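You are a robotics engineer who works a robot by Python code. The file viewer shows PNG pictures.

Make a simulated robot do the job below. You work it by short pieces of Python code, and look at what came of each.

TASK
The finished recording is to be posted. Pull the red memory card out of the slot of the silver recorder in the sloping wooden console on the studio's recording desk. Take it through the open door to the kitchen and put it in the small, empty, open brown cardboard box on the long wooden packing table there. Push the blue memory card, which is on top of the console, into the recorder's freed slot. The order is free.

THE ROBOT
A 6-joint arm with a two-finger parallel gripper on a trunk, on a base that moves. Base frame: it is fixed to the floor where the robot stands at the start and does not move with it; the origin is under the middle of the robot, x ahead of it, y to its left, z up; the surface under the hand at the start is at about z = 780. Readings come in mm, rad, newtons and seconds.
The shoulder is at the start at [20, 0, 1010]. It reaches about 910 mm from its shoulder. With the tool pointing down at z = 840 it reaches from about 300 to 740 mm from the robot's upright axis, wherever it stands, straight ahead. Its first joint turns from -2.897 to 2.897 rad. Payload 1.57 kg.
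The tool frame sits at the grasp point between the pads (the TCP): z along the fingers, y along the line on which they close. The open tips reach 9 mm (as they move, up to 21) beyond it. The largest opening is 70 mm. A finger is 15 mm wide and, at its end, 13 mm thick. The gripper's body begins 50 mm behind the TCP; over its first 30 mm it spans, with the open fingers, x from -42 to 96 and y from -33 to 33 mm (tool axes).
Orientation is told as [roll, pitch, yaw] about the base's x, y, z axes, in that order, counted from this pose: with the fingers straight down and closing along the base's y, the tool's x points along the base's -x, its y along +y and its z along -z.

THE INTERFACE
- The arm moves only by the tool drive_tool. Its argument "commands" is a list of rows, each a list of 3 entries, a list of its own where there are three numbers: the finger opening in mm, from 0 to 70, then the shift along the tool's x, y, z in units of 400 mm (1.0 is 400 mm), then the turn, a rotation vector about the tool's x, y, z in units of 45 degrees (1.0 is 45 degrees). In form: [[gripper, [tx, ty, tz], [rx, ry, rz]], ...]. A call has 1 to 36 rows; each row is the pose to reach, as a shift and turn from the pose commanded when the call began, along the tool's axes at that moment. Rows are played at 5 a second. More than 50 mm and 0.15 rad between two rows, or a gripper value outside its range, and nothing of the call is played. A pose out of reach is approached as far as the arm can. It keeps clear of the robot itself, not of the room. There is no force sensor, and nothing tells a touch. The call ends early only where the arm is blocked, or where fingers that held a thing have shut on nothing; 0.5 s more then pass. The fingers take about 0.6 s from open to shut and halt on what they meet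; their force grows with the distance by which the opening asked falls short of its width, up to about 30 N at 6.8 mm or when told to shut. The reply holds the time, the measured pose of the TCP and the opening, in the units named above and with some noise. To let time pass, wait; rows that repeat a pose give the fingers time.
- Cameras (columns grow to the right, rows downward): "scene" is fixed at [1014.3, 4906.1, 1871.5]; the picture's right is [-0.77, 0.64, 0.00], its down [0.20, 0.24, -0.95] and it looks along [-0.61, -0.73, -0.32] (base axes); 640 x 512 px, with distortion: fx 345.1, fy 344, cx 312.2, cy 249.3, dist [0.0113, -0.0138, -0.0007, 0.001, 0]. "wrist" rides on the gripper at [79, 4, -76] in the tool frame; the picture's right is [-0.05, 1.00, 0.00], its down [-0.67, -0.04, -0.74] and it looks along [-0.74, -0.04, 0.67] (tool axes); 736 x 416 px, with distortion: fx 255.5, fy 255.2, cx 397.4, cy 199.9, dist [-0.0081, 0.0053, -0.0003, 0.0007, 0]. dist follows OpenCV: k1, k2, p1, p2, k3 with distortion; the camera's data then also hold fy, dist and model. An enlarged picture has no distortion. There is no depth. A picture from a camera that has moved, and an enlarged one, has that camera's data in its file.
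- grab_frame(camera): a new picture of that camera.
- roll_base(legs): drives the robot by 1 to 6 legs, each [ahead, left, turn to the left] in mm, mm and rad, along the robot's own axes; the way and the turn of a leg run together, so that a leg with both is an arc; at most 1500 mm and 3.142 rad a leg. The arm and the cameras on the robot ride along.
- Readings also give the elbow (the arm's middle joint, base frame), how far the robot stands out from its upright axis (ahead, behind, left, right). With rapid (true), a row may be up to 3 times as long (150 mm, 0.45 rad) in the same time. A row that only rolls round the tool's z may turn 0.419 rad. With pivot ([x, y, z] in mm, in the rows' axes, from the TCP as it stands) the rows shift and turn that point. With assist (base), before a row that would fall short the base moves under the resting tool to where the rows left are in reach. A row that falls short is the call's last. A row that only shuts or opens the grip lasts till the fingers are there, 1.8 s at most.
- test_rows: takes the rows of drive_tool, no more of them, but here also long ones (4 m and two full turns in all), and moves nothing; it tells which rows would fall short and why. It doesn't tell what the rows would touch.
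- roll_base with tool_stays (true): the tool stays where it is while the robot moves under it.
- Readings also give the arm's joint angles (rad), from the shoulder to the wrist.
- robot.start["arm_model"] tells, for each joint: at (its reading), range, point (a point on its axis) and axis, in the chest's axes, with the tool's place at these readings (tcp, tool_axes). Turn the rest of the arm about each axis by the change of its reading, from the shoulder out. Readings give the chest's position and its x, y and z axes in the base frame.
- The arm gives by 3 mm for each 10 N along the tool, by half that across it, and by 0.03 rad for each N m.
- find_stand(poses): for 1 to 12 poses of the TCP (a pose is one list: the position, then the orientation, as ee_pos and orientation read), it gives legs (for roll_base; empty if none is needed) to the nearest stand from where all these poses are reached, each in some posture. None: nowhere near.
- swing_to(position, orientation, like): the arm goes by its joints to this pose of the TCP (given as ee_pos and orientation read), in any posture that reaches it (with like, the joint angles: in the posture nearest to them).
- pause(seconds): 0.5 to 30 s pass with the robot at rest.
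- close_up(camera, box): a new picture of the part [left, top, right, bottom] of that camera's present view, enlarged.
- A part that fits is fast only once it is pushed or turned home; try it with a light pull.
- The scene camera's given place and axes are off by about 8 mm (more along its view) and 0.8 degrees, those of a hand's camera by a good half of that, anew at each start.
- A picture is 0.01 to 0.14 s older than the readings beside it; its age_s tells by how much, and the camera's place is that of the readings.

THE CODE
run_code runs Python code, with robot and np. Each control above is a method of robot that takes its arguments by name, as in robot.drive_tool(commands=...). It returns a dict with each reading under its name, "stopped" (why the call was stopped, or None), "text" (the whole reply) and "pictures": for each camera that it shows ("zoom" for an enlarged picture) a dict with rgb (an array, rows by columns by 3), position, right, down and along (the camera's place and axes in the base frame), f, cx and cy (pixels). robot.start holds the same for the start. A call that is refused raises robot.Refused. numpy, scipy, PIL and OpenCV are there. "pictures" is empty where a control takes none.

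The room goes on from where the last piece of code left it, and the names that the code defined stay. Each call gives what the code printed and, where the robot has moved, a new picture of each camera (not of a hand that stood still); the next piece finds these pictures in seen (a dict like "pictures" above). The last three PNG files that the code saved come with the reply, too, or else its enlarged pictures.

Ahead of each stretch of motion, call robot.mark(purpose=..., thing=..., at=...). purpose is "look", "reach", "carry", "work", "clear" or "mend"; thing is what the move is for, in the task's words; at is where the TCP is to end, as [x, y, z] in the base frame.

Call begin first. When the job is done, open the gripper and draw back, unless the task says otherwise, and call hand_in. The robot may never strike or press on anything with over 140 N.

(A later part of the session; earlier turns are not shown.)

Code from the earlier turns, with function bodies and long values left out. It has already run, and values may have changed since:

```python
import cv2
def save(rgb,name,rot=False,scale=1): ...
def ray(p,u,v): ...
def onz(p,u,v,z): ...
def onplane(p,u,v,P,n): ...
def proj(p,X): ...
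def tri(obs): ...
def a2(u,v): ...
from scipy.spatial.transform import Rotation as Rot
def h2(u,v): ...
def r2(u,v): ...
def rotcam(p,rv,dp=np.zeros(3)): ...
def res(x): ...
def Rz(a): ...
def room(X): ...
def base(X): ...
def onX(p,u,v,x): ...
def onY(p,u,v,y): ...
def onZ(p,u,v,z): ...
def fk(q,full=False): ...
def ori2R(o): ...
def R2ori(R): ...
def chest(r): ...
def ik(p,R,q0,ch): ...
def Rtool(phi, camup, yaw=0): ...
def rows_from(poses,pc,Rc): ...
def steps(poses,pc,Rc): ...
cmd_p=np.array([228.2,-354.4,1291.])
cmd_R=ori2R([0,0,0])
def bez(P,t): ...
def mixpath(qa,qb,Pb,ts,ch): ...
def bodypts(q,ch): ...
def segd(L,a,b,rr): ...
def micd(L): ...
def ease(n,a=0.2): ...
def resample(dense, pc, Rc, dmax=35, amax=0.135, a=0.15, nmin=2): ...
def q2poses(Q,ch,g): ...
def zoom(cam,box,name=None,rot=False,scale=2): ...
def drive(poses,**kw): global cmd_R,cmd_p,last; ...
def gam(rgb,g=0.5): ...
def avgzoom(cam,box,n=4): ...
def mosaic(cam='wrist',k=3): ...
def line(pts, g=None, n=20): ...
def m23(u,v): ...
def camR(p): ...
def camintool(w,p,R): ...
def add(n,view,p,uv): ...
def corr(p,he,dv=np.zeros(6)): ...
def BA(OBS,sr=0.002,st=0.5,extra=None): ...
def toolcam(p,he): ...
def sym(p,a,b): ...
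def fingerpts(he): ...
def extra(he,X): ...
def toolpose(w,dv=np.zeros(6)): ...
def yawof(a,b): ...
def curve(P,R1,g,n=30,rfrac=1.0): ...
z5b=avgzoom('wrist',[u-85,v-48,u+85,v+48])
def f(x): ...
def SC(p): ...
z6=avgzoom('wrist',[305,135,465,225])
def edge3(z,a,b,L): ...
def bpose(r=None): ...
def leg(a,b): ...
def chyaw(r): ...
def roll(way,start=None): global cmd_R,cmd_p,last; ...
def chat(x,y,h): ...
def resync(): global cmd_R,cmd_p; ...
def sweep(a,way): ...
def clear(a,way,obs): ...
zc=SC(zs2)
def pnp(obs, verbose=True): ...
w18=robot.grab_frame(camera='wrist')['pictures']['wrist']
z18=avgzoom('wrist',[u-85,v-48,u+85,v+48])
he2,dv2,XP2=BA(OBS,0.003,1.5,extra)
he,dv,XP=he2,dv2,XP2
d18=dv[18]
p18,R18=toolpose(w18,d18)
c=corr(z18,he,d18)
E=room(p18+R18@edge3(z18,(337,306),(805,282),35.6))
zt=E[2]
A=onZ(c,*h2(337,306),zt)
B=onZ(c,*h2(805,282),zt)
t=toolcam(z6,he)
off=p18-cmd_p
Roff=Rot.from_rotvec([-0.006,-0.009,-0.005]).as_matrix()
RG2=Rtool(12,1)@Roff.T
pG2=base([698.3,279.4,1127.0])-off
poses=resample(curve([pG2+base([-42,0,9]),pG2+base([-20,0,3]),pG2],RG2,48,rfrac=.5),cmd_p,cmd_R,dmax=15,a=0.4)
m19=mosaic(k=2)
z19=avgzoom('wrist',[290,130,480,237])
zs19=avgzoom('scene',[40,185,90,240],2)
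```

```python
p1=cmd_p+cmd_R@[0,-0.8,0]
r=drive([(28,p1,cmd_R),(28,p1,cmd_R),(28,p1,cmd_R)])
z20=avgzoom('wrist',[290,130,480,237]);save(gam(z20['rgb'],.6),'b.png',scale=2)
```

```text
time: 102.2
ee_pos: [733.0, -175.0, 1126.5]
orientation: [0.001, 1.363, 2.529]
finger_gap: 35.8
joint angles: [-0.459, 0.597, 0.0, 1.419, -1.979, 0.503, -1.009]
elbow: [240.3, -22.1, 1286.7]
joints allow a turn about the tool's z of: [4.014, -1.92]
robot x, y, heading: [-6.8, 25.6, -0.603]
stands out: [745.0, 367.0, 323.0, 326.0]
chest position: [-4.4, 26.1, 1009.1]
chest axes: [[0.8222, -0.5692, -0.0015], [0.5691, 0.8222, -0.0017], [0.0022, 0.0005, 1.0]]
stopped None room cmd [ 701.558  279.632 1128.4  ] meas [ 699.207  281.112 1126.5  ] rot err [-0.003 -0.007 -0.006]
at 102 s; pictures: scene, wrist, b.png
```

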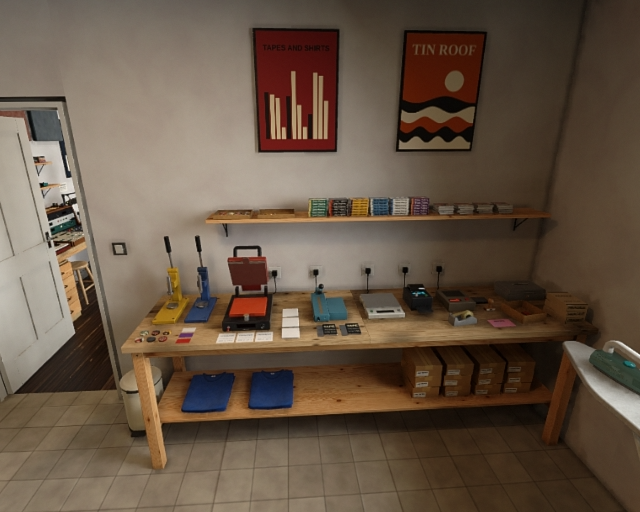

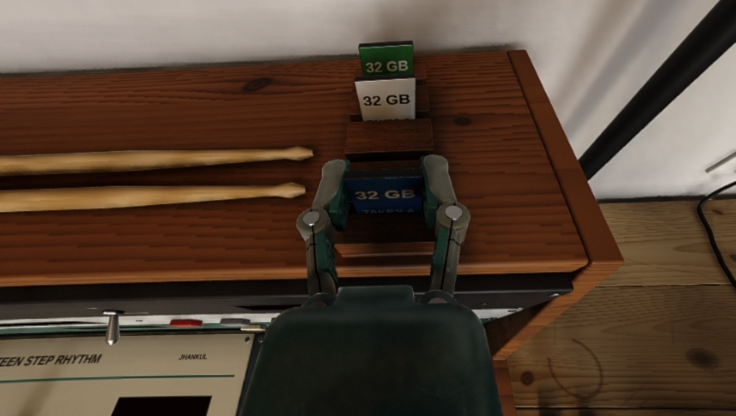

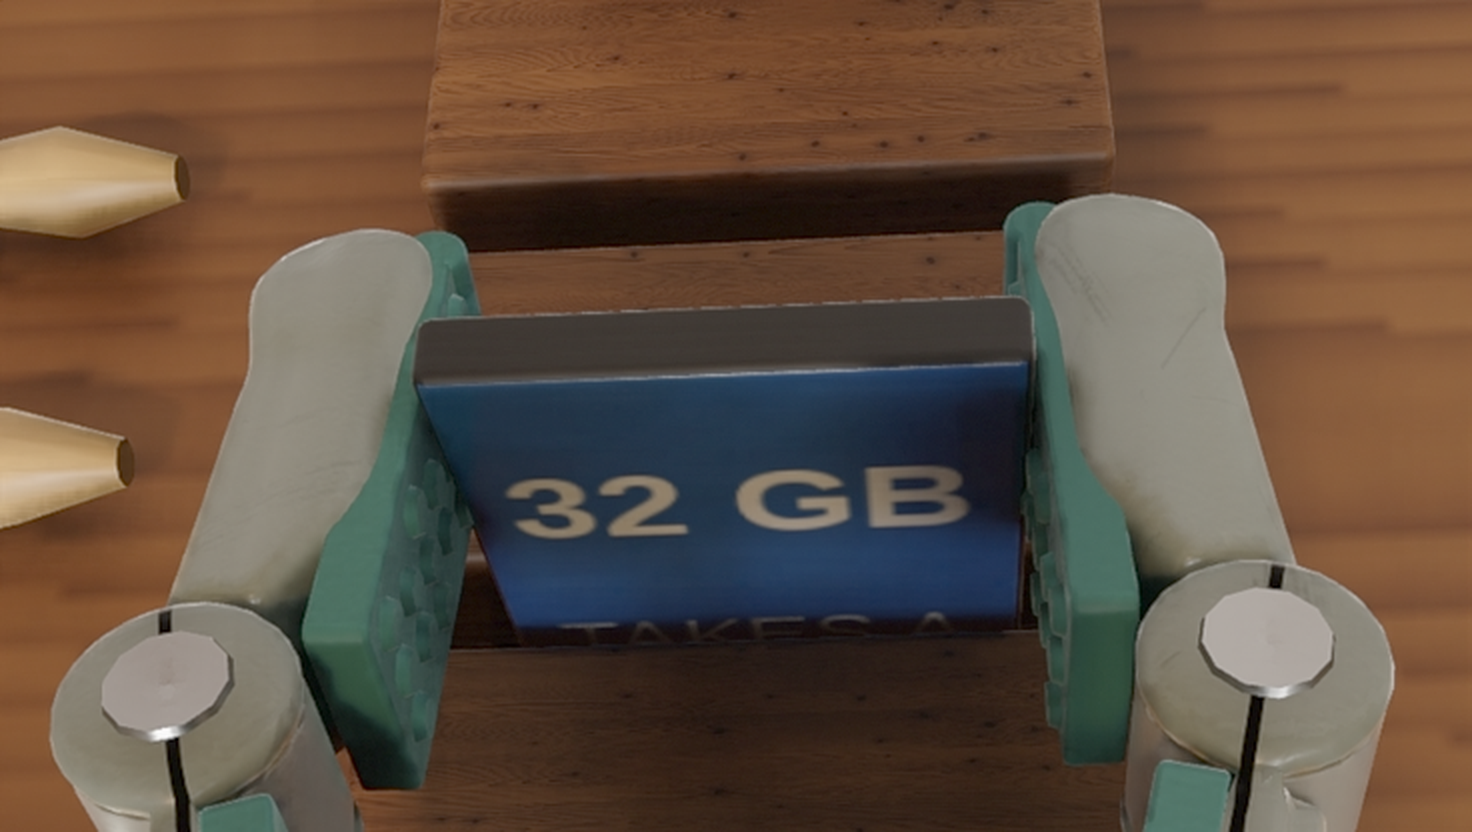

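```python
from scipy.interpolate import BSpline
def spline(P,R1,g,n=80):
    P=np.array([cmd_p]+list(P));k=2;t=np.r_[[0]*k,np.linspace(0,1,len(P)-k+1),[1]*k];b=BSpline(t,P,k)
    rv=Rot.from_matrix(cmd_R.T@R1).as_rotvec()
    return [(g,b(u),cmd_R@Rot.from_rotvec(rv*u).as_matrix()) for u in np.linspace(0,1,n+1)[1:]]
off=base([-2.8,0.5,-1.4])
pS=base([633,242.7,989])-off
robot.mark(purpose='carry',thing='blue memory card',at=[float(x) for x in base([636,242.7,986])])
dense=spline([cmd_p+[0,0,12],cmd_p+[0,0,34],base([630,272,1160])-off,base([585,255,1100])-off,base([585,243,995])-off,pS],cmd_R,28)
poses=resample(dense,cmd_p,cmd_R,dmax=27,a=0.4)
ch=chest(last);q=np.array(last['joint angles'])
for g,p,R in poses:
    q,e=ik(p,R,q,ch);print(room(p+off).round(),q.round(2),round(micd(bodypts(q,ch))))
t=robot.test_rows(commands=rows_from(poses,cmd_p,cmd_R))['text'];print(t)
if t.startswith('every'):
    r=drive(poses)
    m21=mosaic(k=2);save(gam(m21['rgb'],.6),'a.png')
    z21=avgzoom('wrist',[290,130,480,237]);save(gam(z21['rgb'],.45),'b.png',scale=2)
    zs21=avgzoom('scene',[62,212,76,222],3);save(gam(zs21['rgb'],.6),'c.png',scale=2)
```

```text
[ 699.  280. 1133.] [-0.46  0.59  0.    1.41 -1.98  0.49 -1.01] 104
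[ 699.  280. 1143.] [-0.46  0.58  0.    1.4  -1.94  0.49 -1.05] 104
[ 695.  280. 1156.] [-0.46  0.56  0.    1.4  -1.89  0.48 -1.1 ] 105
[ 677.  278. 1160.] [-0.47  0.51  0.    1.47 -1.92  0.5  -1.07] 111
[ 654.  275. 1160.] [-0.48  0.45  0.    1.56 -1.96  0.52 -1.01] 118
[ 630.  270. 1151.] [-0.5   0.4   0.    1.67 -2.03  0.56 -0.92] 119
[ 611.  265. 1134.] [-0.51  0.37  0.    1.76 -2.11  0.6  -0.82] 113
[ 597.  259. 1112.] [-0.51  0.37  0.    1.84 -2.19  0.64 -0.72] 108
[ 589.  254. 1087.] [-0.51  0.38  0.    1.9  -2.27  0.69 -0.63] 103
[ 585.  251. 1061.] [-0.51  0.41  0.    1.94 -2.33  0.73 -0.54] 101
[ 586.  248. 1035.] [-0.5   0.46  0.    1.96 -2.39  0.77 -0.47] 103
[ 593.  245. 1013.] [-0.49  0.51  0.    1.95 -2.43  0.8  -0.42] 106
[605. 244. 999.] [-0.48  0.56  0.    1.92 -2.46  0.81 -0.4 ] 109
[617. 243. 993.] [-0.46  0.59  0.    1.88 -2.47  0.8  -0.39] 110
[627. 243. 990.] [-0.45  0.61  0.    1.85 -2.48  0.79 -0.4 ] 106
[633. 243. 989.] [-0.45  0.63  0.    1.83 -2.48  0.78 -0.4 ] 103
every row is in reach
time: 105.9
ee_pos: [656.0, -169.9, 988.4]
orientation: [0.001, 1.363, 2.529]
finger_gap: 35.8
joint angles: [-0.452, 0.621, 0.0, 1.833, -2.468, 0.775, -0.415]
elbow: [247.6, -22.5, 1281.5]
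joints allow a turn about the tool's z of: [3.316, -2.618]
robot x, y, heading: [-6.7, 25.6, -0.603]
stands out: [678.0, 367.0, 323.0, 326.0]
chest position: [-4.5, 26.1, 1009.1]
chest axes: [[0.8222, -0.5691, -0.0014], [0.5691, 0.8222, -0.0016], [0.0021, 0.0005, 1.0]]
stopped None room cmd [635.8 242.2 990.4] meas [633.438 240.745 988.4  ] rot err [-0.003 -0.007 -0.006]
at 106 s; pictures: scene, wrist, a.png, b.png, c.png
```

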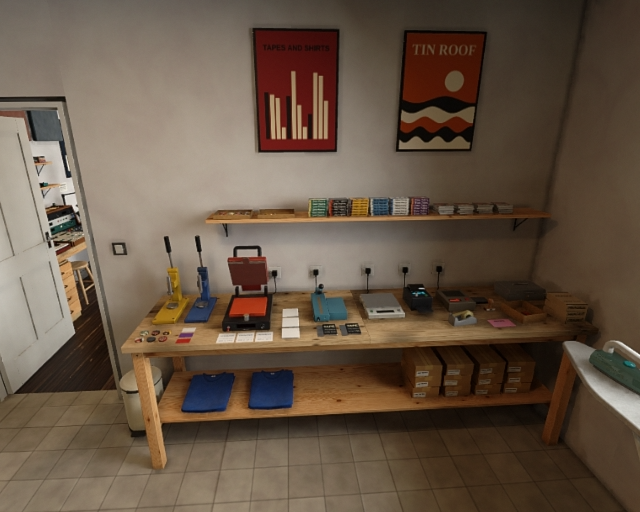

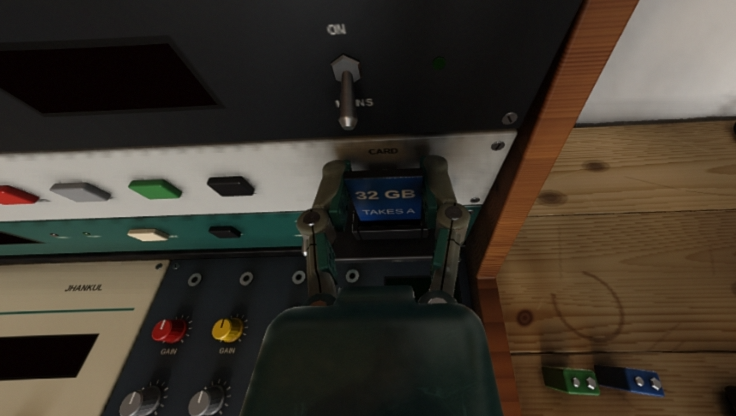

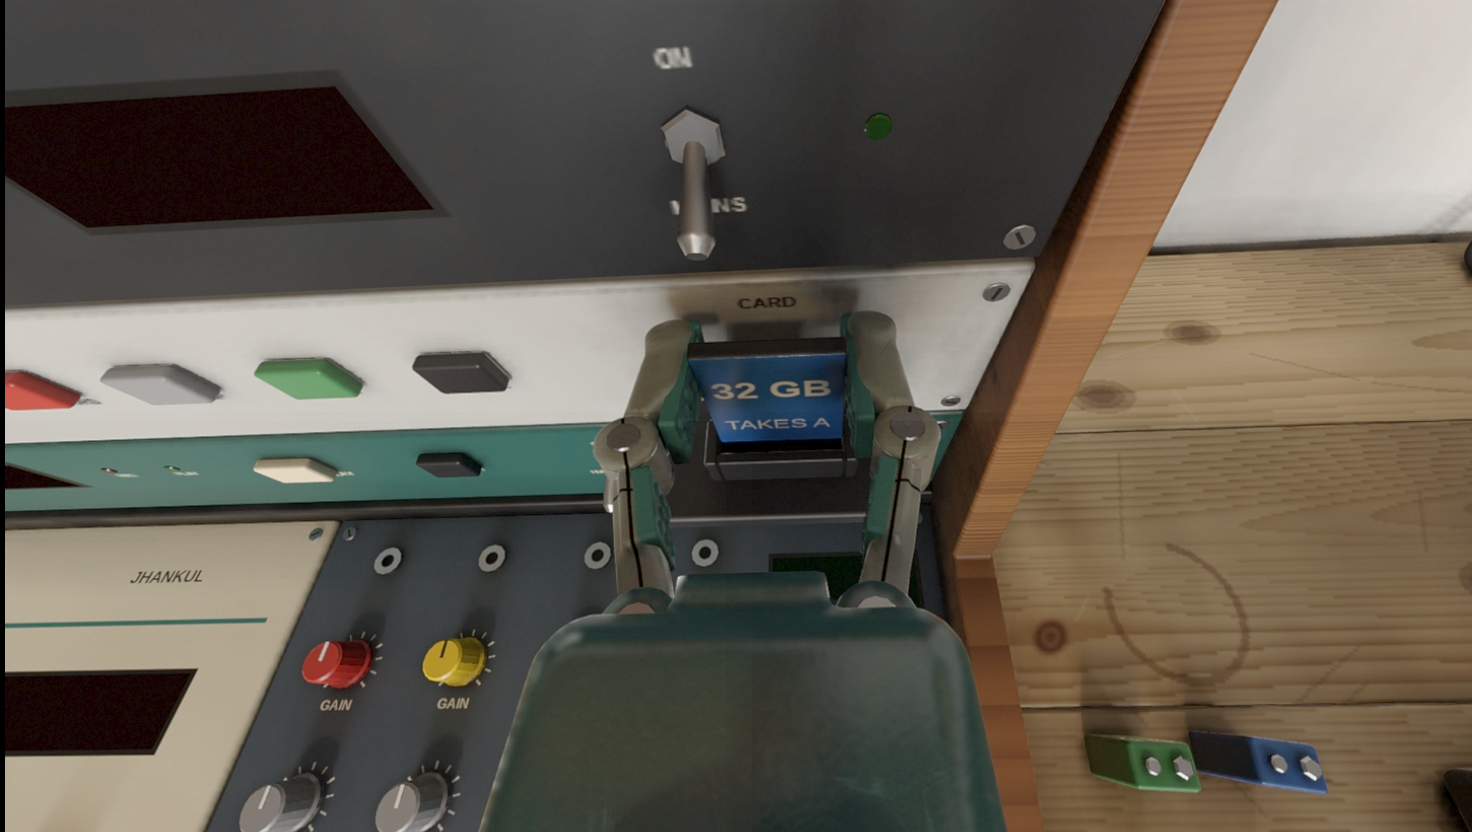

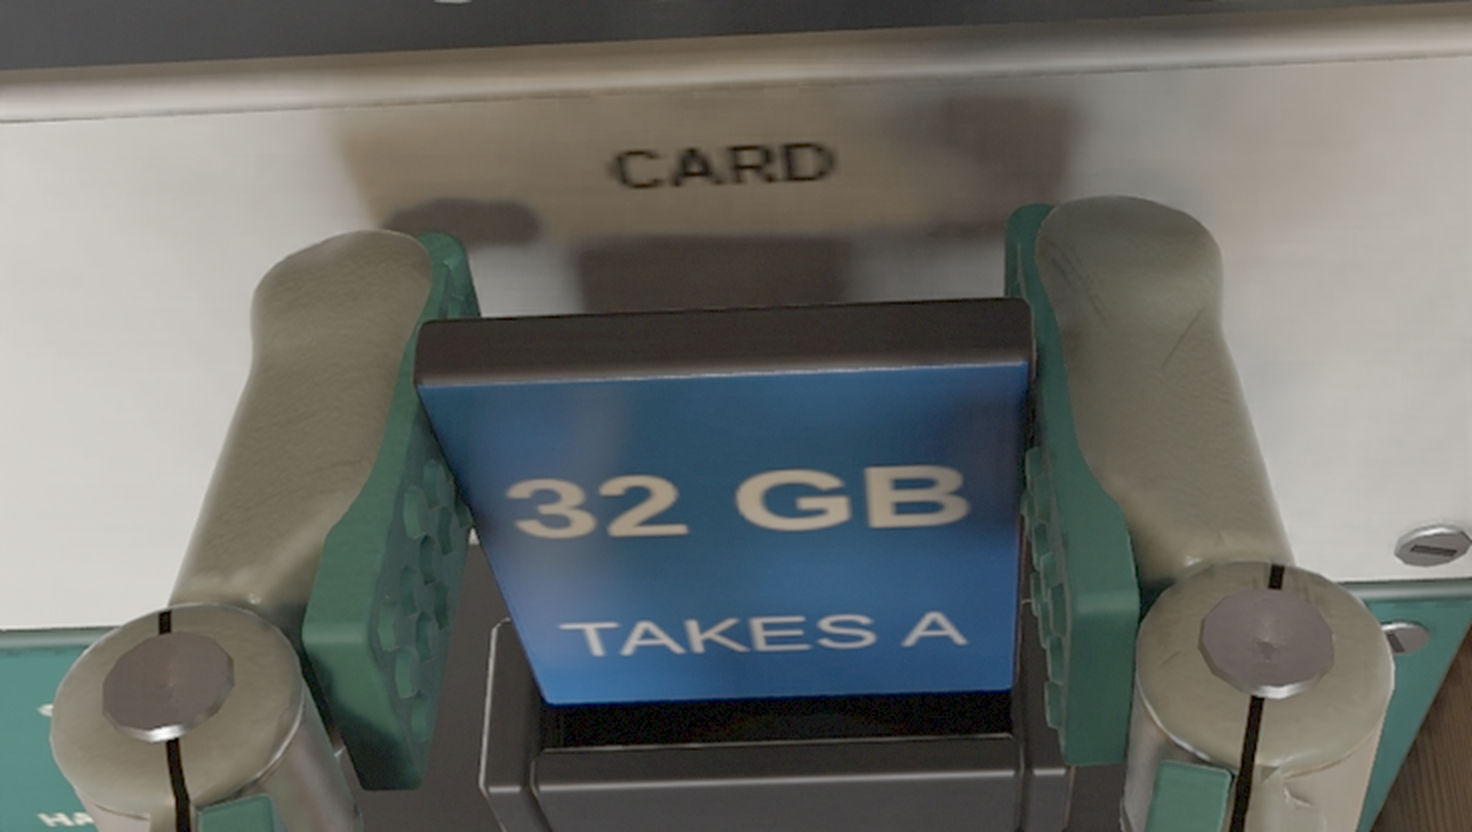

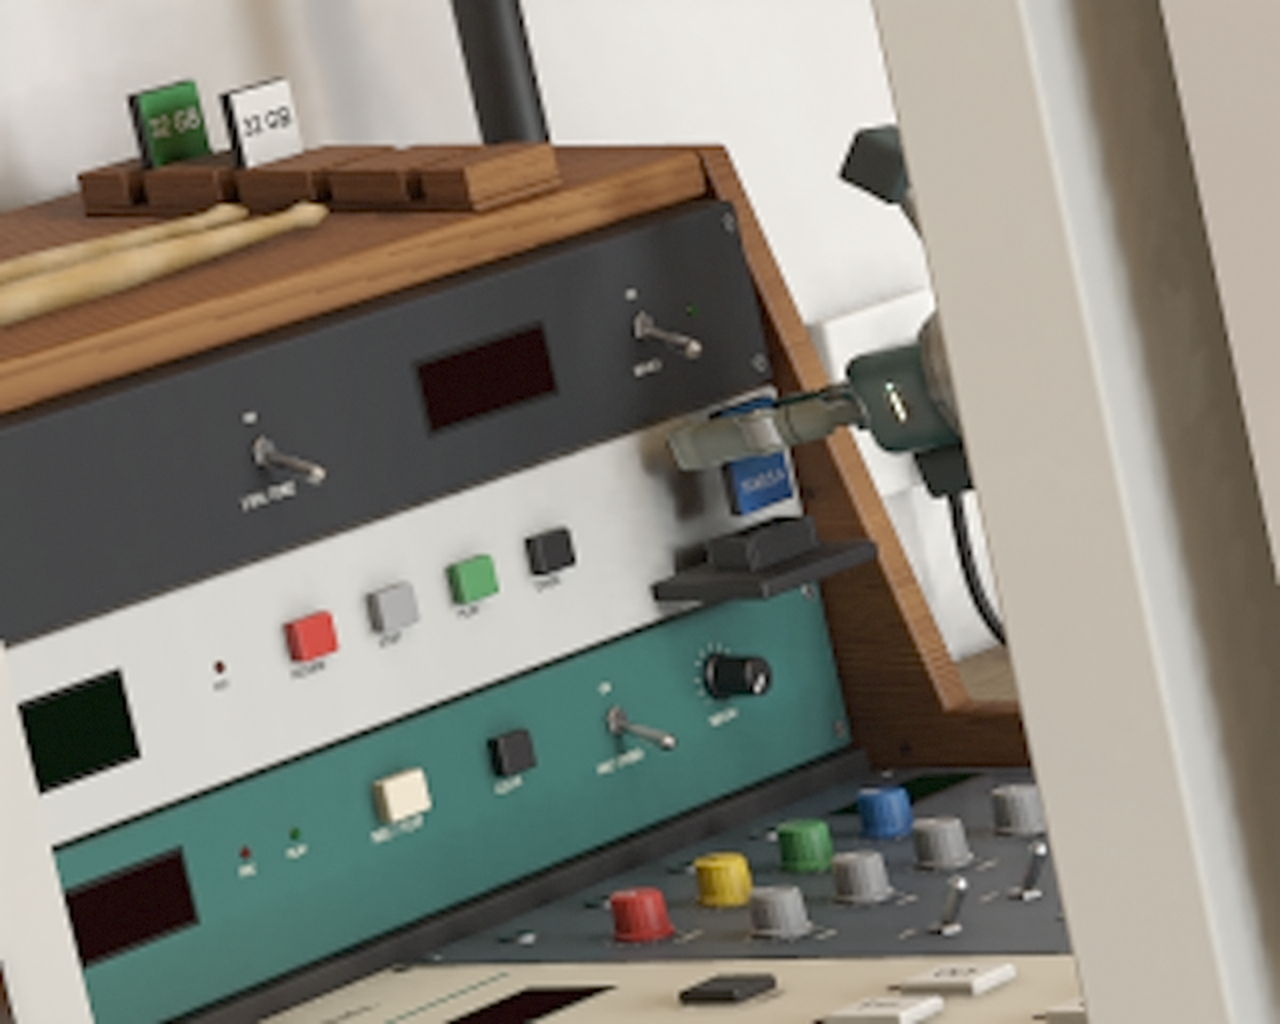

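```python
P21=dict(cs=(316,534),ds=(349,533),jack=(388,560),jack2=(492,557),jack4=(705,552),cTR=(198,668),cBR=(156,754),knot=(1050,636),gled=(109,470),pled=(173,468),scr2=(1019,237),sTR=(996,292),sBR=(950,400),bt1=(1153,766),bt2=(1279,763))
d21=pnp([(m21,n,uv) for n,uv in P21.items()]+[(z21,'sBR',h2(1433,545)),(z21,'pFR',h2(1074,768))])
p21,R21=toolpose(m21,d21);print('tool',room(p21),Rot.from_matrix(Rtool(12,1).T@R21).as_rotvec())
ft=edge3(z21,(415,385),(1037,359),35.6);bt=edge3(z21,(418,323),(1032,297),35.6);fb=edge3(z21,(543,706),(1017,689),35.6)
print(ft,bt,fb,np.linalg.norm(ft-fb));print('front top',room(p21+R21@ft),'front bottom',room(p21+R21@fb))
c=corr(z21,he,d21);zp=945.3
for n,uv in [('FL',(479,787)),('FR',(1074,768)),('BL',(495,621)),('in FL',(534,749)),('in FR',(1022,734))]: print(n,onZ(c,*h2(*uv),zp))
zb_=room(p21+R21@ft)[2]-42.4
print('bottom corners',onZ(c,*h2(543,706),zb_),onZ(c,*h2(1017,689),zb_))
c5=corr(z5b,he)
for n,uv in [('FL',(424,514)),('FR',(1063,481)),('BL',(421,320)),('BR',(1053,286)),('in FL',(486,466)),('in FR',(1004,441)),('in BL',(479,362)),('in BR',(997,334))]: print(n,onZ(c5,*h2(*uv),zp))
s21=SC(zs21);print('scene: card bottom FL',onY(s21,*h2(740,513),260),'pocket top FL',onY(s21,*h2(745,544),266.6))
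```

```text
pnp rot [-1.126 -1.515 -0.089] pos [-0.796 -1.183 -0.884] rms 0.37661481139567604 max 0.9654312738765611
tool [632.44  241.783 988.827] [0.002 0.002 0.   ]
[ 8.489 -0.274  3.568] [ 9.89  -0.321  7.308] [-32.096  -0.19   11.431] 41.34004804906757
front top [637.677 242.06  996.402] front bottom [637.027 242.007 955.067]
FL [634.834 266.51  945.3  ]
FR [634.788 219.601 945.3  ]
BL [649.685 266.322 945.3  ]
in FL [637.963 262.327 945.3  ]
in FR [637.845 223.471 945.3  ]
bottom corners [637.521 260.023 954.002] [637.582 224.138 954.002]
FL [634.621 267.277 945.3  ]
FR [634.726 219.771 945.3  ]
BL [650.1   267.105 945.3  ]
BR [650.154 219.605 945.3  ]
in FL [638.17  262.522 945.3  ]
in FR [638.088 223.927 945.3  ]
in BL [646.481 262.809 945.3  ]
in BR [646.566 223.973 945.3  ]
scene: card bottom FL [638.864 260.    955.284] pocket top FL [635.514 266.6   943.967]
at 106 s; pictures: none, as the robot has not moved
```

```python
robot.mark(purpose='work',thing='blue memory card',at=[float(x) for x in base([635.2,242.8,965])])
p0_=cmd_p.copy()
r=drive([(28,p0_+base([1.9,0.7,-3]),cmd_R),(28,p0_+base([2.7,1.0,-6.3]),cmd_R)])
def track(ma,Pa,mb,da,pred):
    # follow the features of picture ma into mb by correlation
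    ga=cv2.cvtColor(ma['rgb'],cv2.COLOR_RGB2GRAY).astype(np.float32);gb=cv2.cvtColor(mb['rgb'],cv2.COLOR_RGB2GRAY).astype(np.float32);out={}
    for n,uv in Pa.items():
        uv=proj(corr(ma,he,da),XP[n])[0];g=proj(corr(mb,he,pred),XP[n])[0]
        T=cv2.getRectSubPix(ga,(25,25),tuple(map(float,uv)));I=cv2.getRectSubPix(gb,(57,57),tuple(map(float,g)))
        M=cv2.matchTemplate(cv2.resize(I,None,fx=4,fy=4,interpolation=cv2.INTER_CUBIC),cv2.resize(T,None,fx=4,fy=4,interpolation=cv2.INTER_CUBIC),cv2.TM_CCOEFF_NORMED);_,mx,_,loc=cv2.minMaxLoc(M)
        if mx>0.7: out[n]=g+np.array(loc)/4-16
    return out
def where():
    m=mosaic(k=2);P=track(m21,P21,m,d21,d21);d=pnp([(m,n,uv) for n,uv in P.items()]);p,R=toolpose(m,d)
    print(len(P),'tool',room(p),Rot.from_matrix(Rtool(12,1).T@R).as_rotvec(),'card front bottom',room(p+R@fb2));return m,d,p,R
fb2=R21.T@(base([637.55,242.08,954.0])-p21)
m22,d22,p22,R22=where()
z22=avgzoom('wrist',[290,145,480,252]);save(gam(z22['rgb'],.45),'b.png',scale=2)
```

```text
time: 106.6
ee_pos: [658.6, -169.9, 982.9]
orientation: [-0.001, 1.363, 2.528]
finger_gap: 35.8
joint angles: [-0.45, 0.637, 0.0, 1.826, -2.477, 0.78, -0.407]
elbow: [251.7, -24.0, 1281.0]
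joints allow a turn about the tool's z of: [3.316, -2.618]
robot x, y, heading: [-6.7, 25.6, -0.603]
stands out: [680.0, 367.0, 323.0, 326.0]
chest position: [-4.5, 26.1, 1009.1]
chest axes: [[0.8222, -0.5692, -0.0014], [0.5692, 0.8222, -0.0016], [0.0021, 0.0005, 1.0]]
stopped None room cmd [638.5 243.2 984.1] meas [635.559 242.248 982.9  ] rot err [-0.002 -0.007 -0.006]
pnp rot [ 1.13   1.1   -0.025] pos [-1.534 -0.318  1.455] rms 0.15540864745231592 max 0.5377904454975635
15 tool [634.643 241.836 983.67 ] [0.002 0.002 0.001] card front bottom [639.754 242.149 948.843]
at 107 s; pictures: scene, wrist, b.png
```

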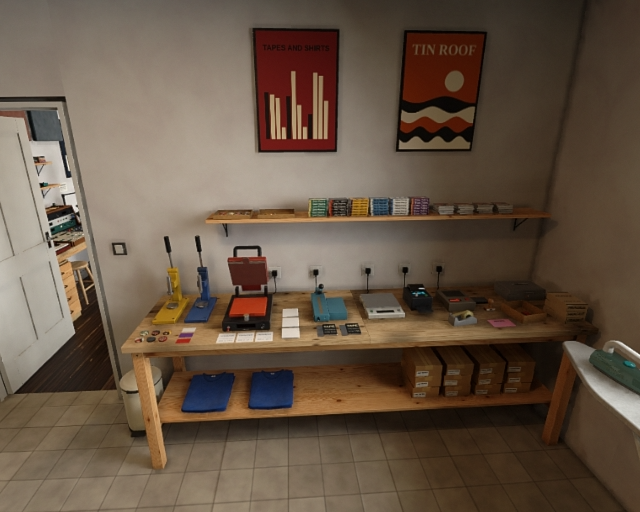

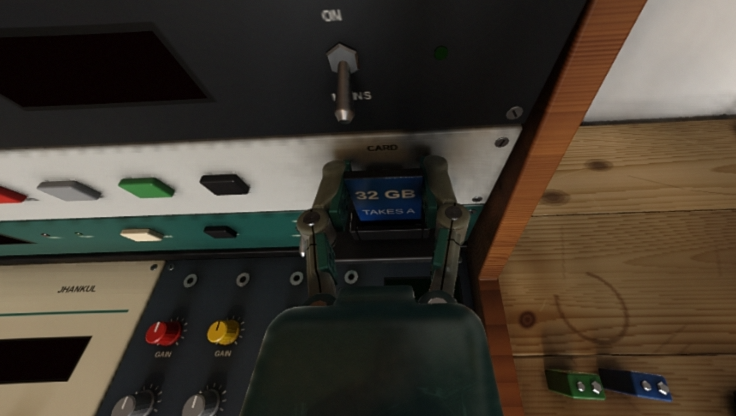

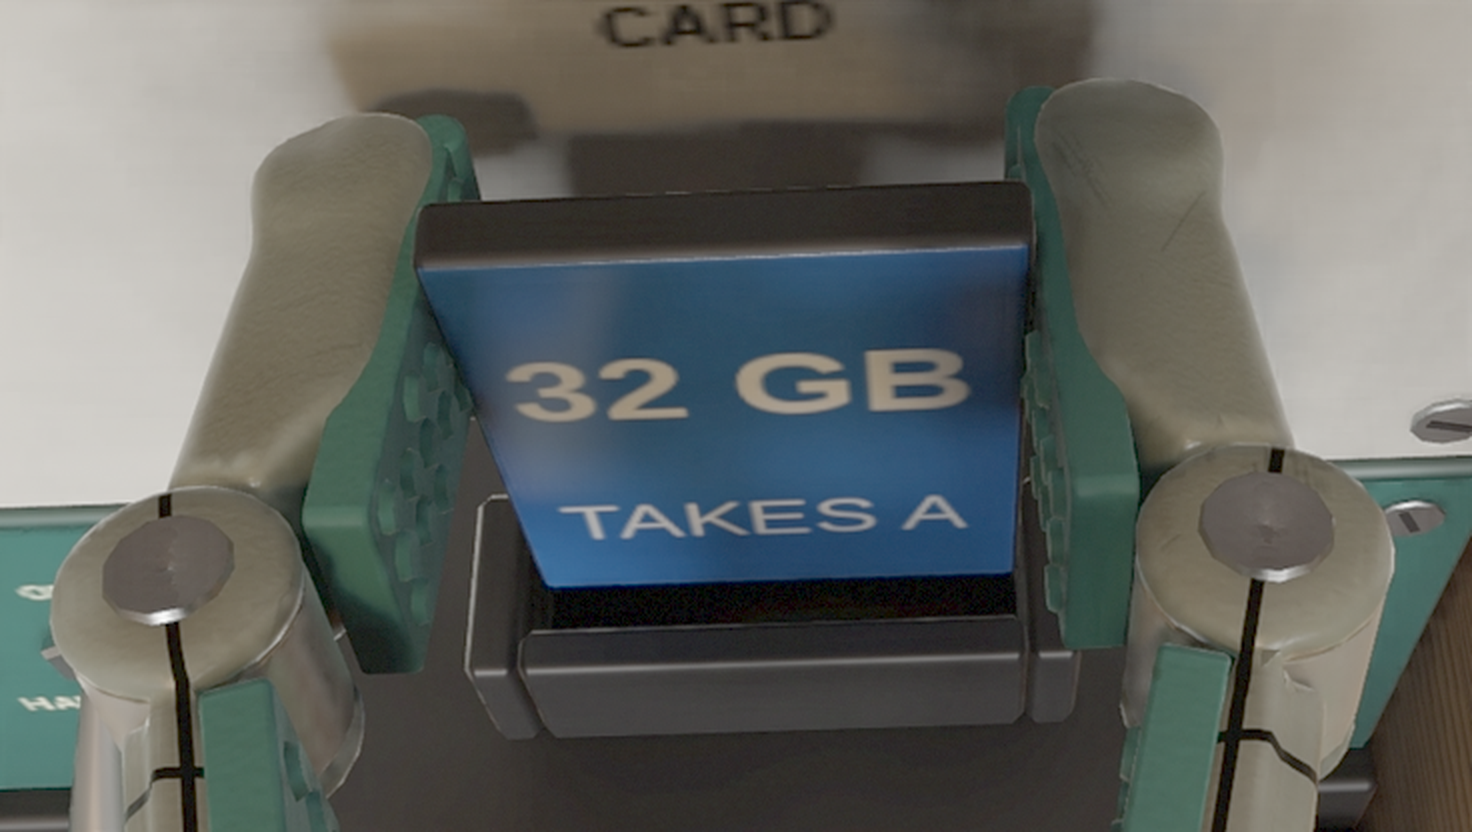

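```python
p0_=cmd_p.copy()
r=drive([(28,p0_+base(d),cmd_R) for d in [(0.5,1.0,-1.5),(0.5,1.1,-4.5),(0.5,1.1,-8.5),(0.5,1.1,-12.5),(0.5,1.1,-16),(0.5,1.1,-18.5)]])
m23,d23,p23,R23=where()
z23=avgzoom('wrist',[290,145,480,252]);save(gam(z23['rgb'],.45),'b.png',scale=2)
zs23=avgzoom('scene',[62,212,76,222],3);save(gam(zs23['rgb'],.6),'c.png',scale=2)
```

```text
time: 108.0
ee_pos: [659.1, -168.4, 967.0]
orientation: [-0.013, 1.366, 2.515]
finger_gap: 35.8
joint angles: [-0.454, 0.672, 0.0, 1.82, -2.492, 0.808, -0.379]
elbow: [261.1, -24.1, 1266.9]
joints allow a turn about the tool's z of: [3.316, -2.618]
robot x, y, heading: [-6.7, 25.6, -0.603]
stands out: [680.0, 367.0, 323.0, 326.0]
chest position: [-4.6, 26.1, 1009.1]
chest axes: [[0.8222, -0.5692, -0.0013], [0.5692, 0.8222, -0.0016], [0.0019, 0.0006, 1.0]]
stopped None room cmd [639.  244.3 965.6] meas [635.1   243.761 967.   ] rot err [-0.003 -0.004 -0.003]
pnp rot [-0.757 -0.587  0.733] pos [ 0.699 -1.769  0.489] rms 0.8473573296532961 max 3.6194053125280163
15 tool [635.41  243.171 966.959] [0.002 0.003 0.002] card front bottom [640.552 243.517 932.137]
at 108 s; pictures: scene, wrist, b.png, c.png
```

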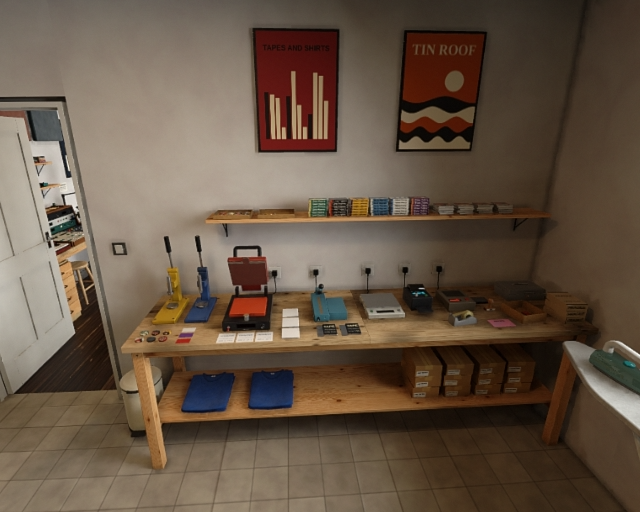

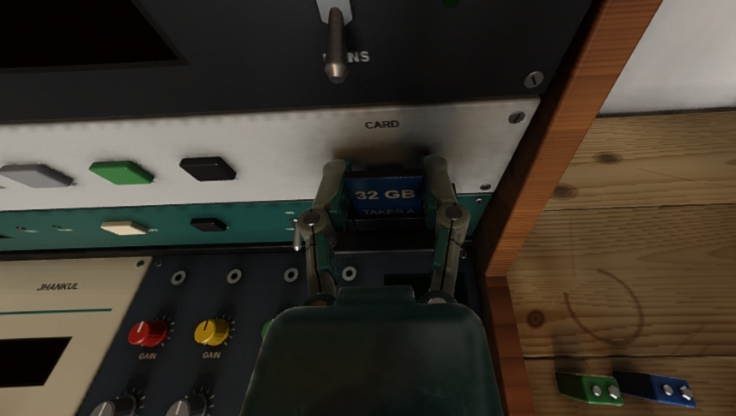

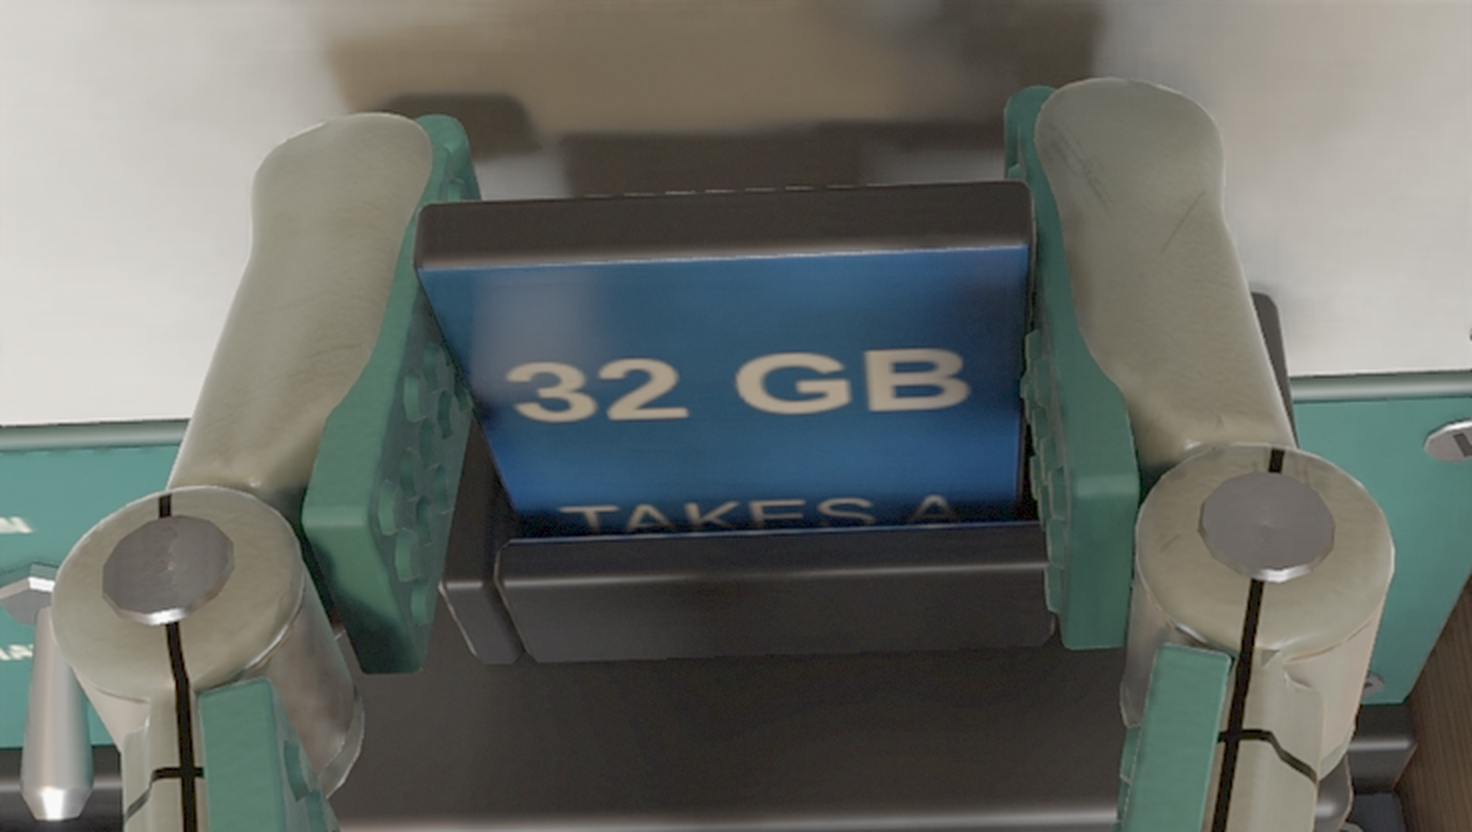

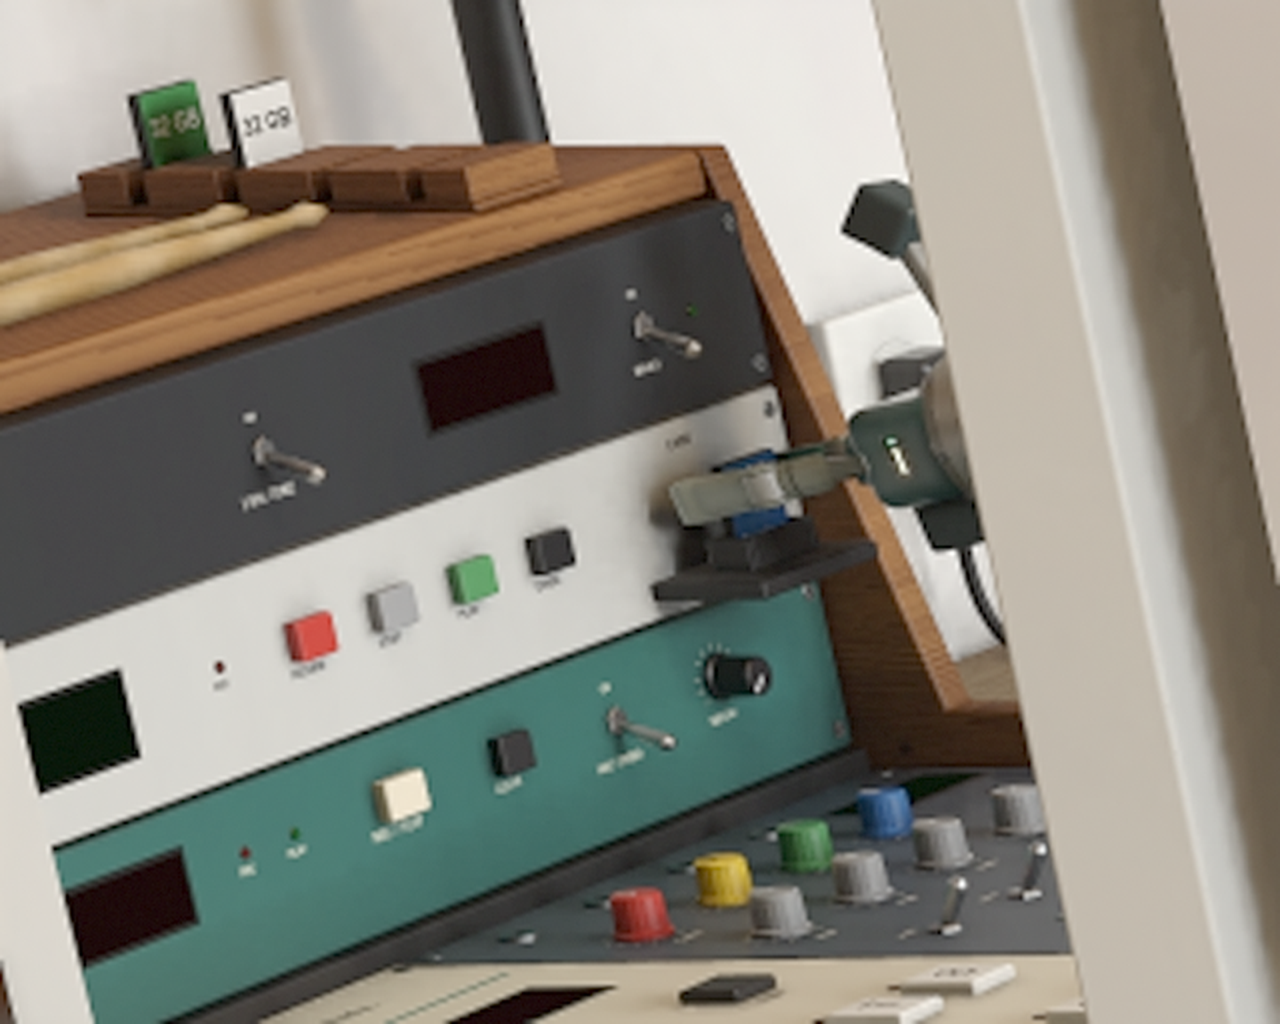

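```python
p0_=cmd_p.copy()
r=drive([(28,p0_+[0,0,d],cmd_R) for d in (-1.5,-3,-3)])
m24,d24,p24,R24=where()
z24=avgzoom('wrist',[290,145,480,252]);save(gam(z24['rgb'],.45),'b.png',scale=2)
```

```text
time: 108.7
ee_pos: [659.1, -168.4, 966.9]
orientation: [-0.014, 1.371, 2.513]
finger_gap: 35.8
joint angles: [-0.454, 0.675, 0.0, 1.82, -2.496, 0.813, -0.375]
elbow: [262.8, -24.6, 1268.4]
joints allow a turn about the tool's z of: [3.316, -2.618]
robot x, y, heading: [-6.8, 25.6, -0.603]
stands out: [680.0, 368.0, 323.0, 326.0]
chest position: [-5.1, 26.1, 1009.1]
chest axes: [[0.8222, -0.5692, -0.0008], [0.5692, 0.8222, -0.0013], [0.0014, 0.0006, 1.0]]
stopped None room cmd [639.  244.3 962.6] meas [635.1   243.761 966.9  ] rot err [-0.004  0.001 -0.003]
pnp rot [ 2.235 -0.223  0.349] pos [ 0.165 -1.408 -0.205] rms 0.8532441040930103 max 3.4426804210556554
15 tool [635.32  243.08  966.733] [0.002 0.009 0.005] card front bottom [640.671 243.524 931.943]
at 109 s; pictures: scene, wrist, b.png
```

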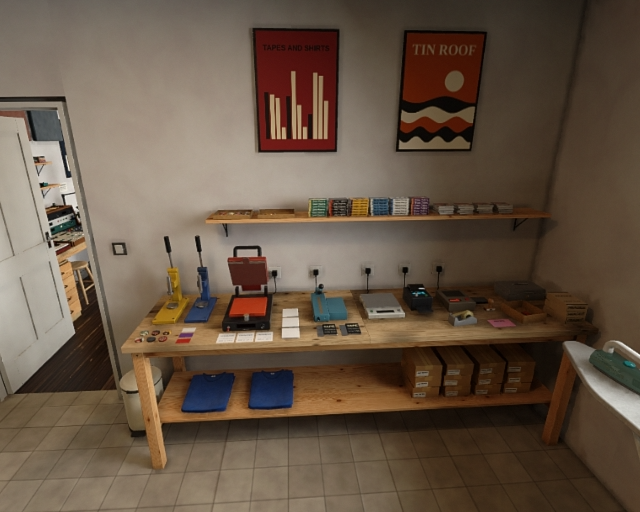

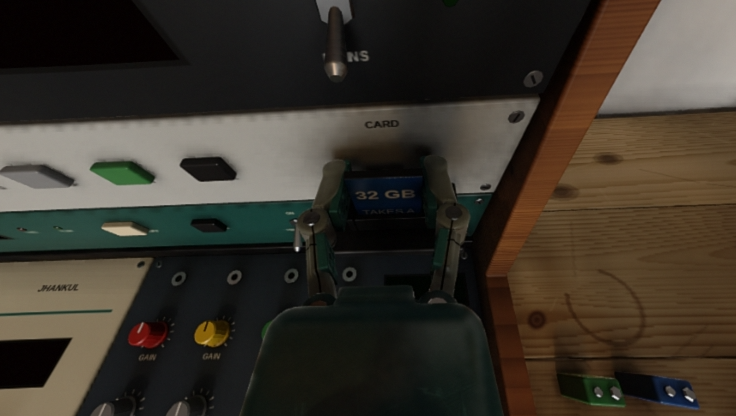

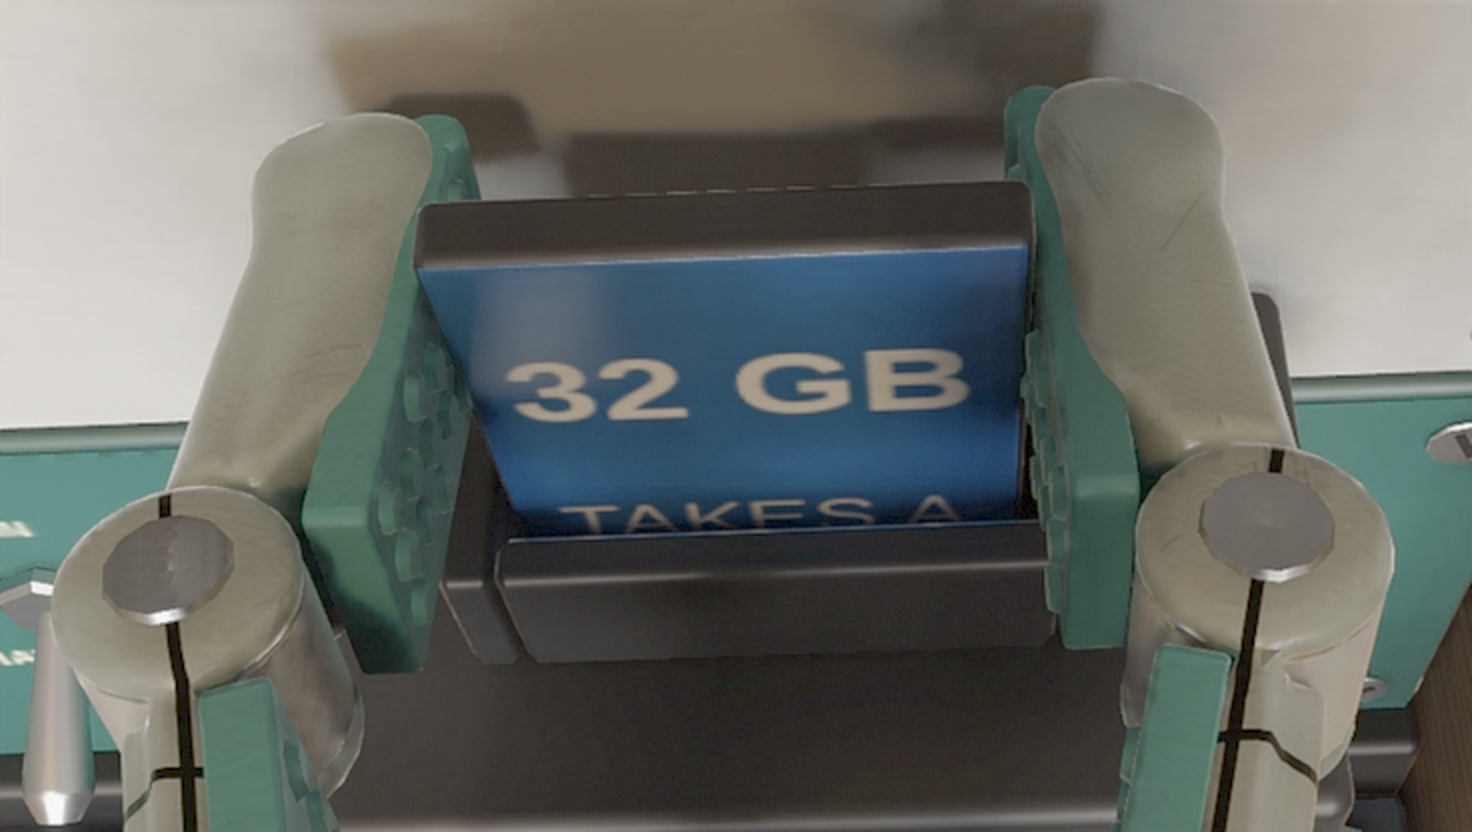

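```python
p0_=cmd_p.copy()
r=drive([(28,p0_+[0,0,d],cmd_R) for d in (3.5,6.5,8.5,8.5)])
m25,d25,p25,R25=where()
z25=avgzoom('wrist',[290,145,480,252]);save(gam(z25['rgb'],.45),'b.png',scale=2)
```

```text
time: 109.6
ee_pos: [659.6, -168.9, 969.6]
orientation: [0.003, 1.363, 2.532]
finger_gap: 35.8
joint angles: [-0.454, 0.665, 0.0, 1.82, -2.485, 0.799, -0.389]
elbow: [257.7, -25.1, 1273.7]
joints allow a turn about the tool's z of: [3.316, -2.618]
robot x, y, heading: [-6.8, 25.7, -0.603]
stands out: [681.0, 367.0, 323.0, 326.0]
chest position: [-4.6, 26.2, 1009.1]
chest axes: [[0.8222, -0.5691, -0.0014], [0.5691, 0.8222, -0.0016], [0.002, 0.0005, 1.0]]
stopped None room cmd [639.  244.3 971.1] meas [635.797 243.642 969.6  ] rot err [-0.002 -0.007 -0.006]
pnp rot [ 0.468 -1.292  0.718] pos [-0.723  0.108 -0.591] rms 0.7376037011570903 max 3.2863354988598985
15 tool [635.415 243.605 969.389] [0.002 0.002 0.   ] card front bottom [640.506 243.906 934.559]
at 110 s; pictures: scene, wrist, b.png
```

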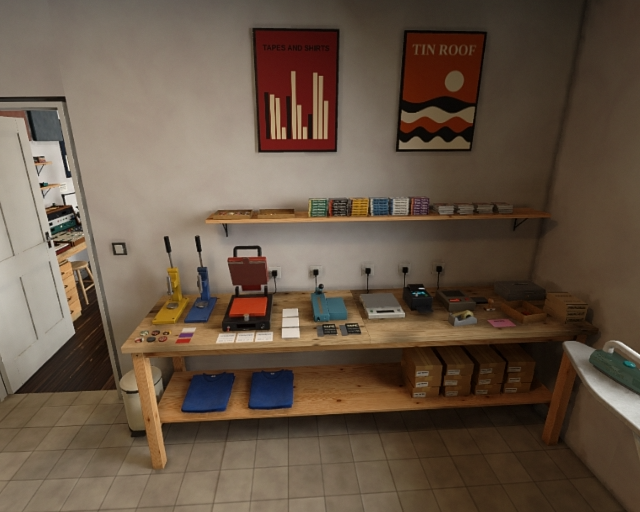

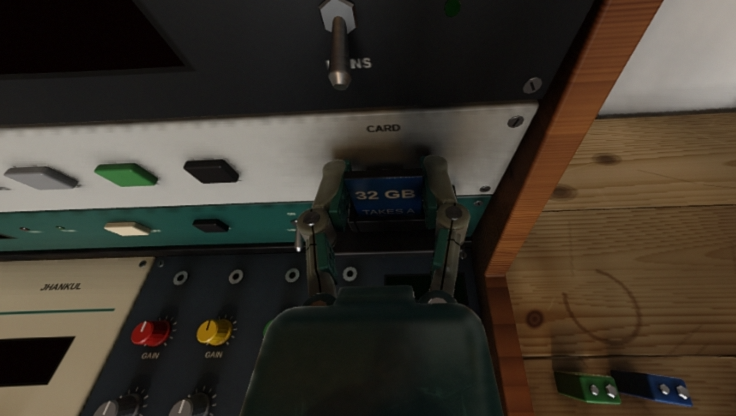

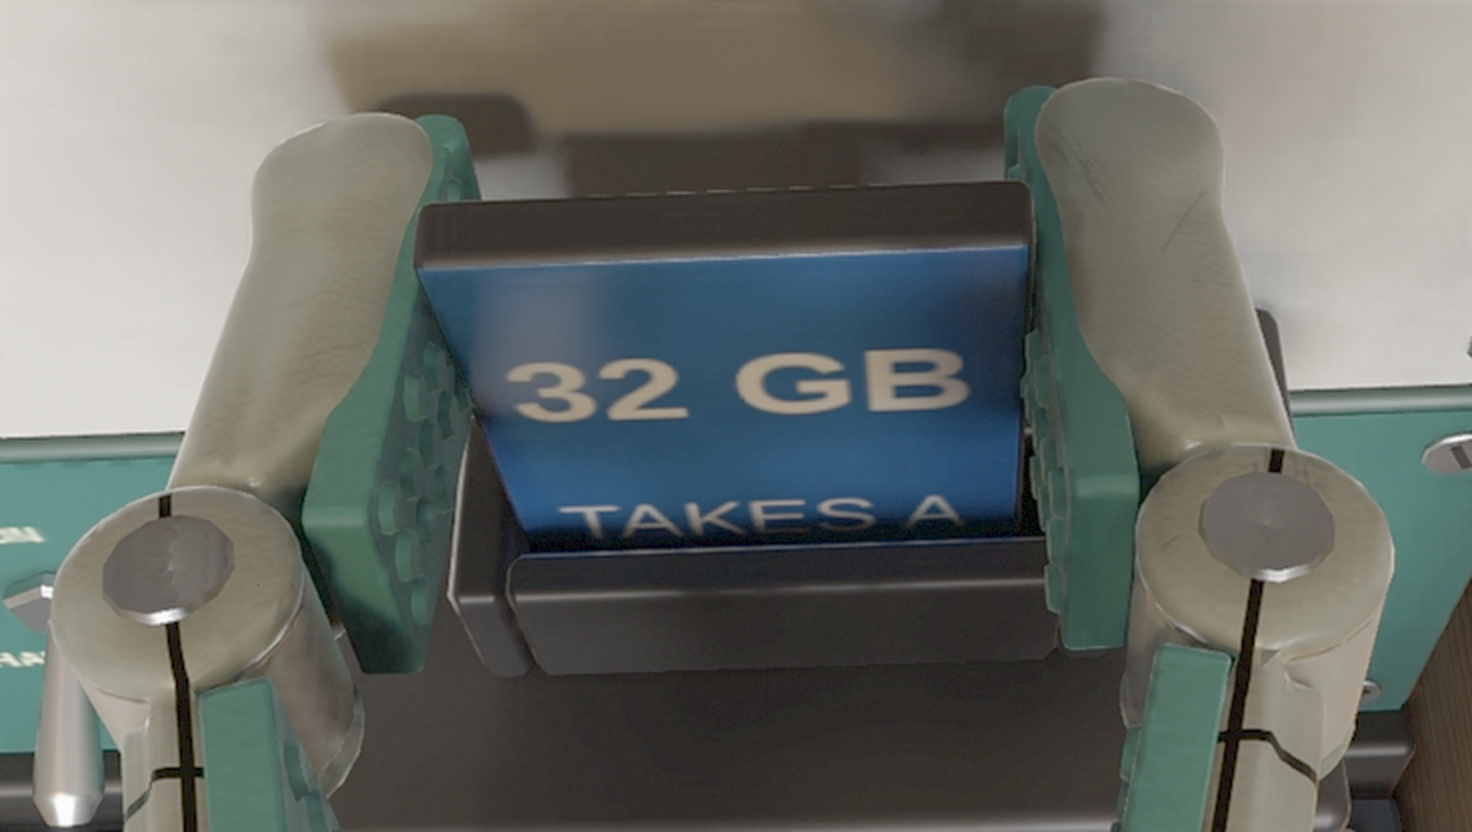

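```python
def at(z,x=638.8,y=243.9): return (28,base([x,y,z]),cmd_R)
r=drive([at(z) for z in (975,981,985,985,981,976,971.5,968,965,962.5,960,960)])
m26,d26,p26,R26=where()
z26=avgzoom('wrist',[290,145,480,252]);save(gam(z26['rgb'],.45),'b.png',scale=2)
```

```text
time: 112.1
ee_pos: [658.9, -169.0, 967.2]
orientation: [-0.018, 1.374, 2.508]
finger_gap: 35.8
joint angles: [-0.454, 0.675, 0.0, 1.822, -2.499, 0.822, -0.37]
elbow: [260.8, -23.5, 1267.5]
joints allow a turn about the tool's z of: [3.316, -2.618]
robot x, y, heading: [-6.8, 25.6, -0.603]
stands out: [680.0, 368.0, 323.0, 326.0]
chest position: [-7.1, 25.8, 1008.9]
chest axes: [[0.8222, -0.5692, -0.0005], [0.5692, 0.8222, -0.0011], [0.0011, 0.0007, 1.0]]
stopped None room cmd [638.8 243.9 960. ] meas [635.284 243.156 967.2  ] rot err [-0.005  0.004 -0.002]
pnp rot [2.009 0.988 1.836] pos [ 0.121 -0.238 -0.336] rms 0.8517932918166456 max 3.7674856628672444
15 tool [634.568 242.584 966.68 ] [0.002 0.014 0.005] card front bottom [640.083 243.035 931.917]
at 112 s; pictures: scene, wrist, b.png
```

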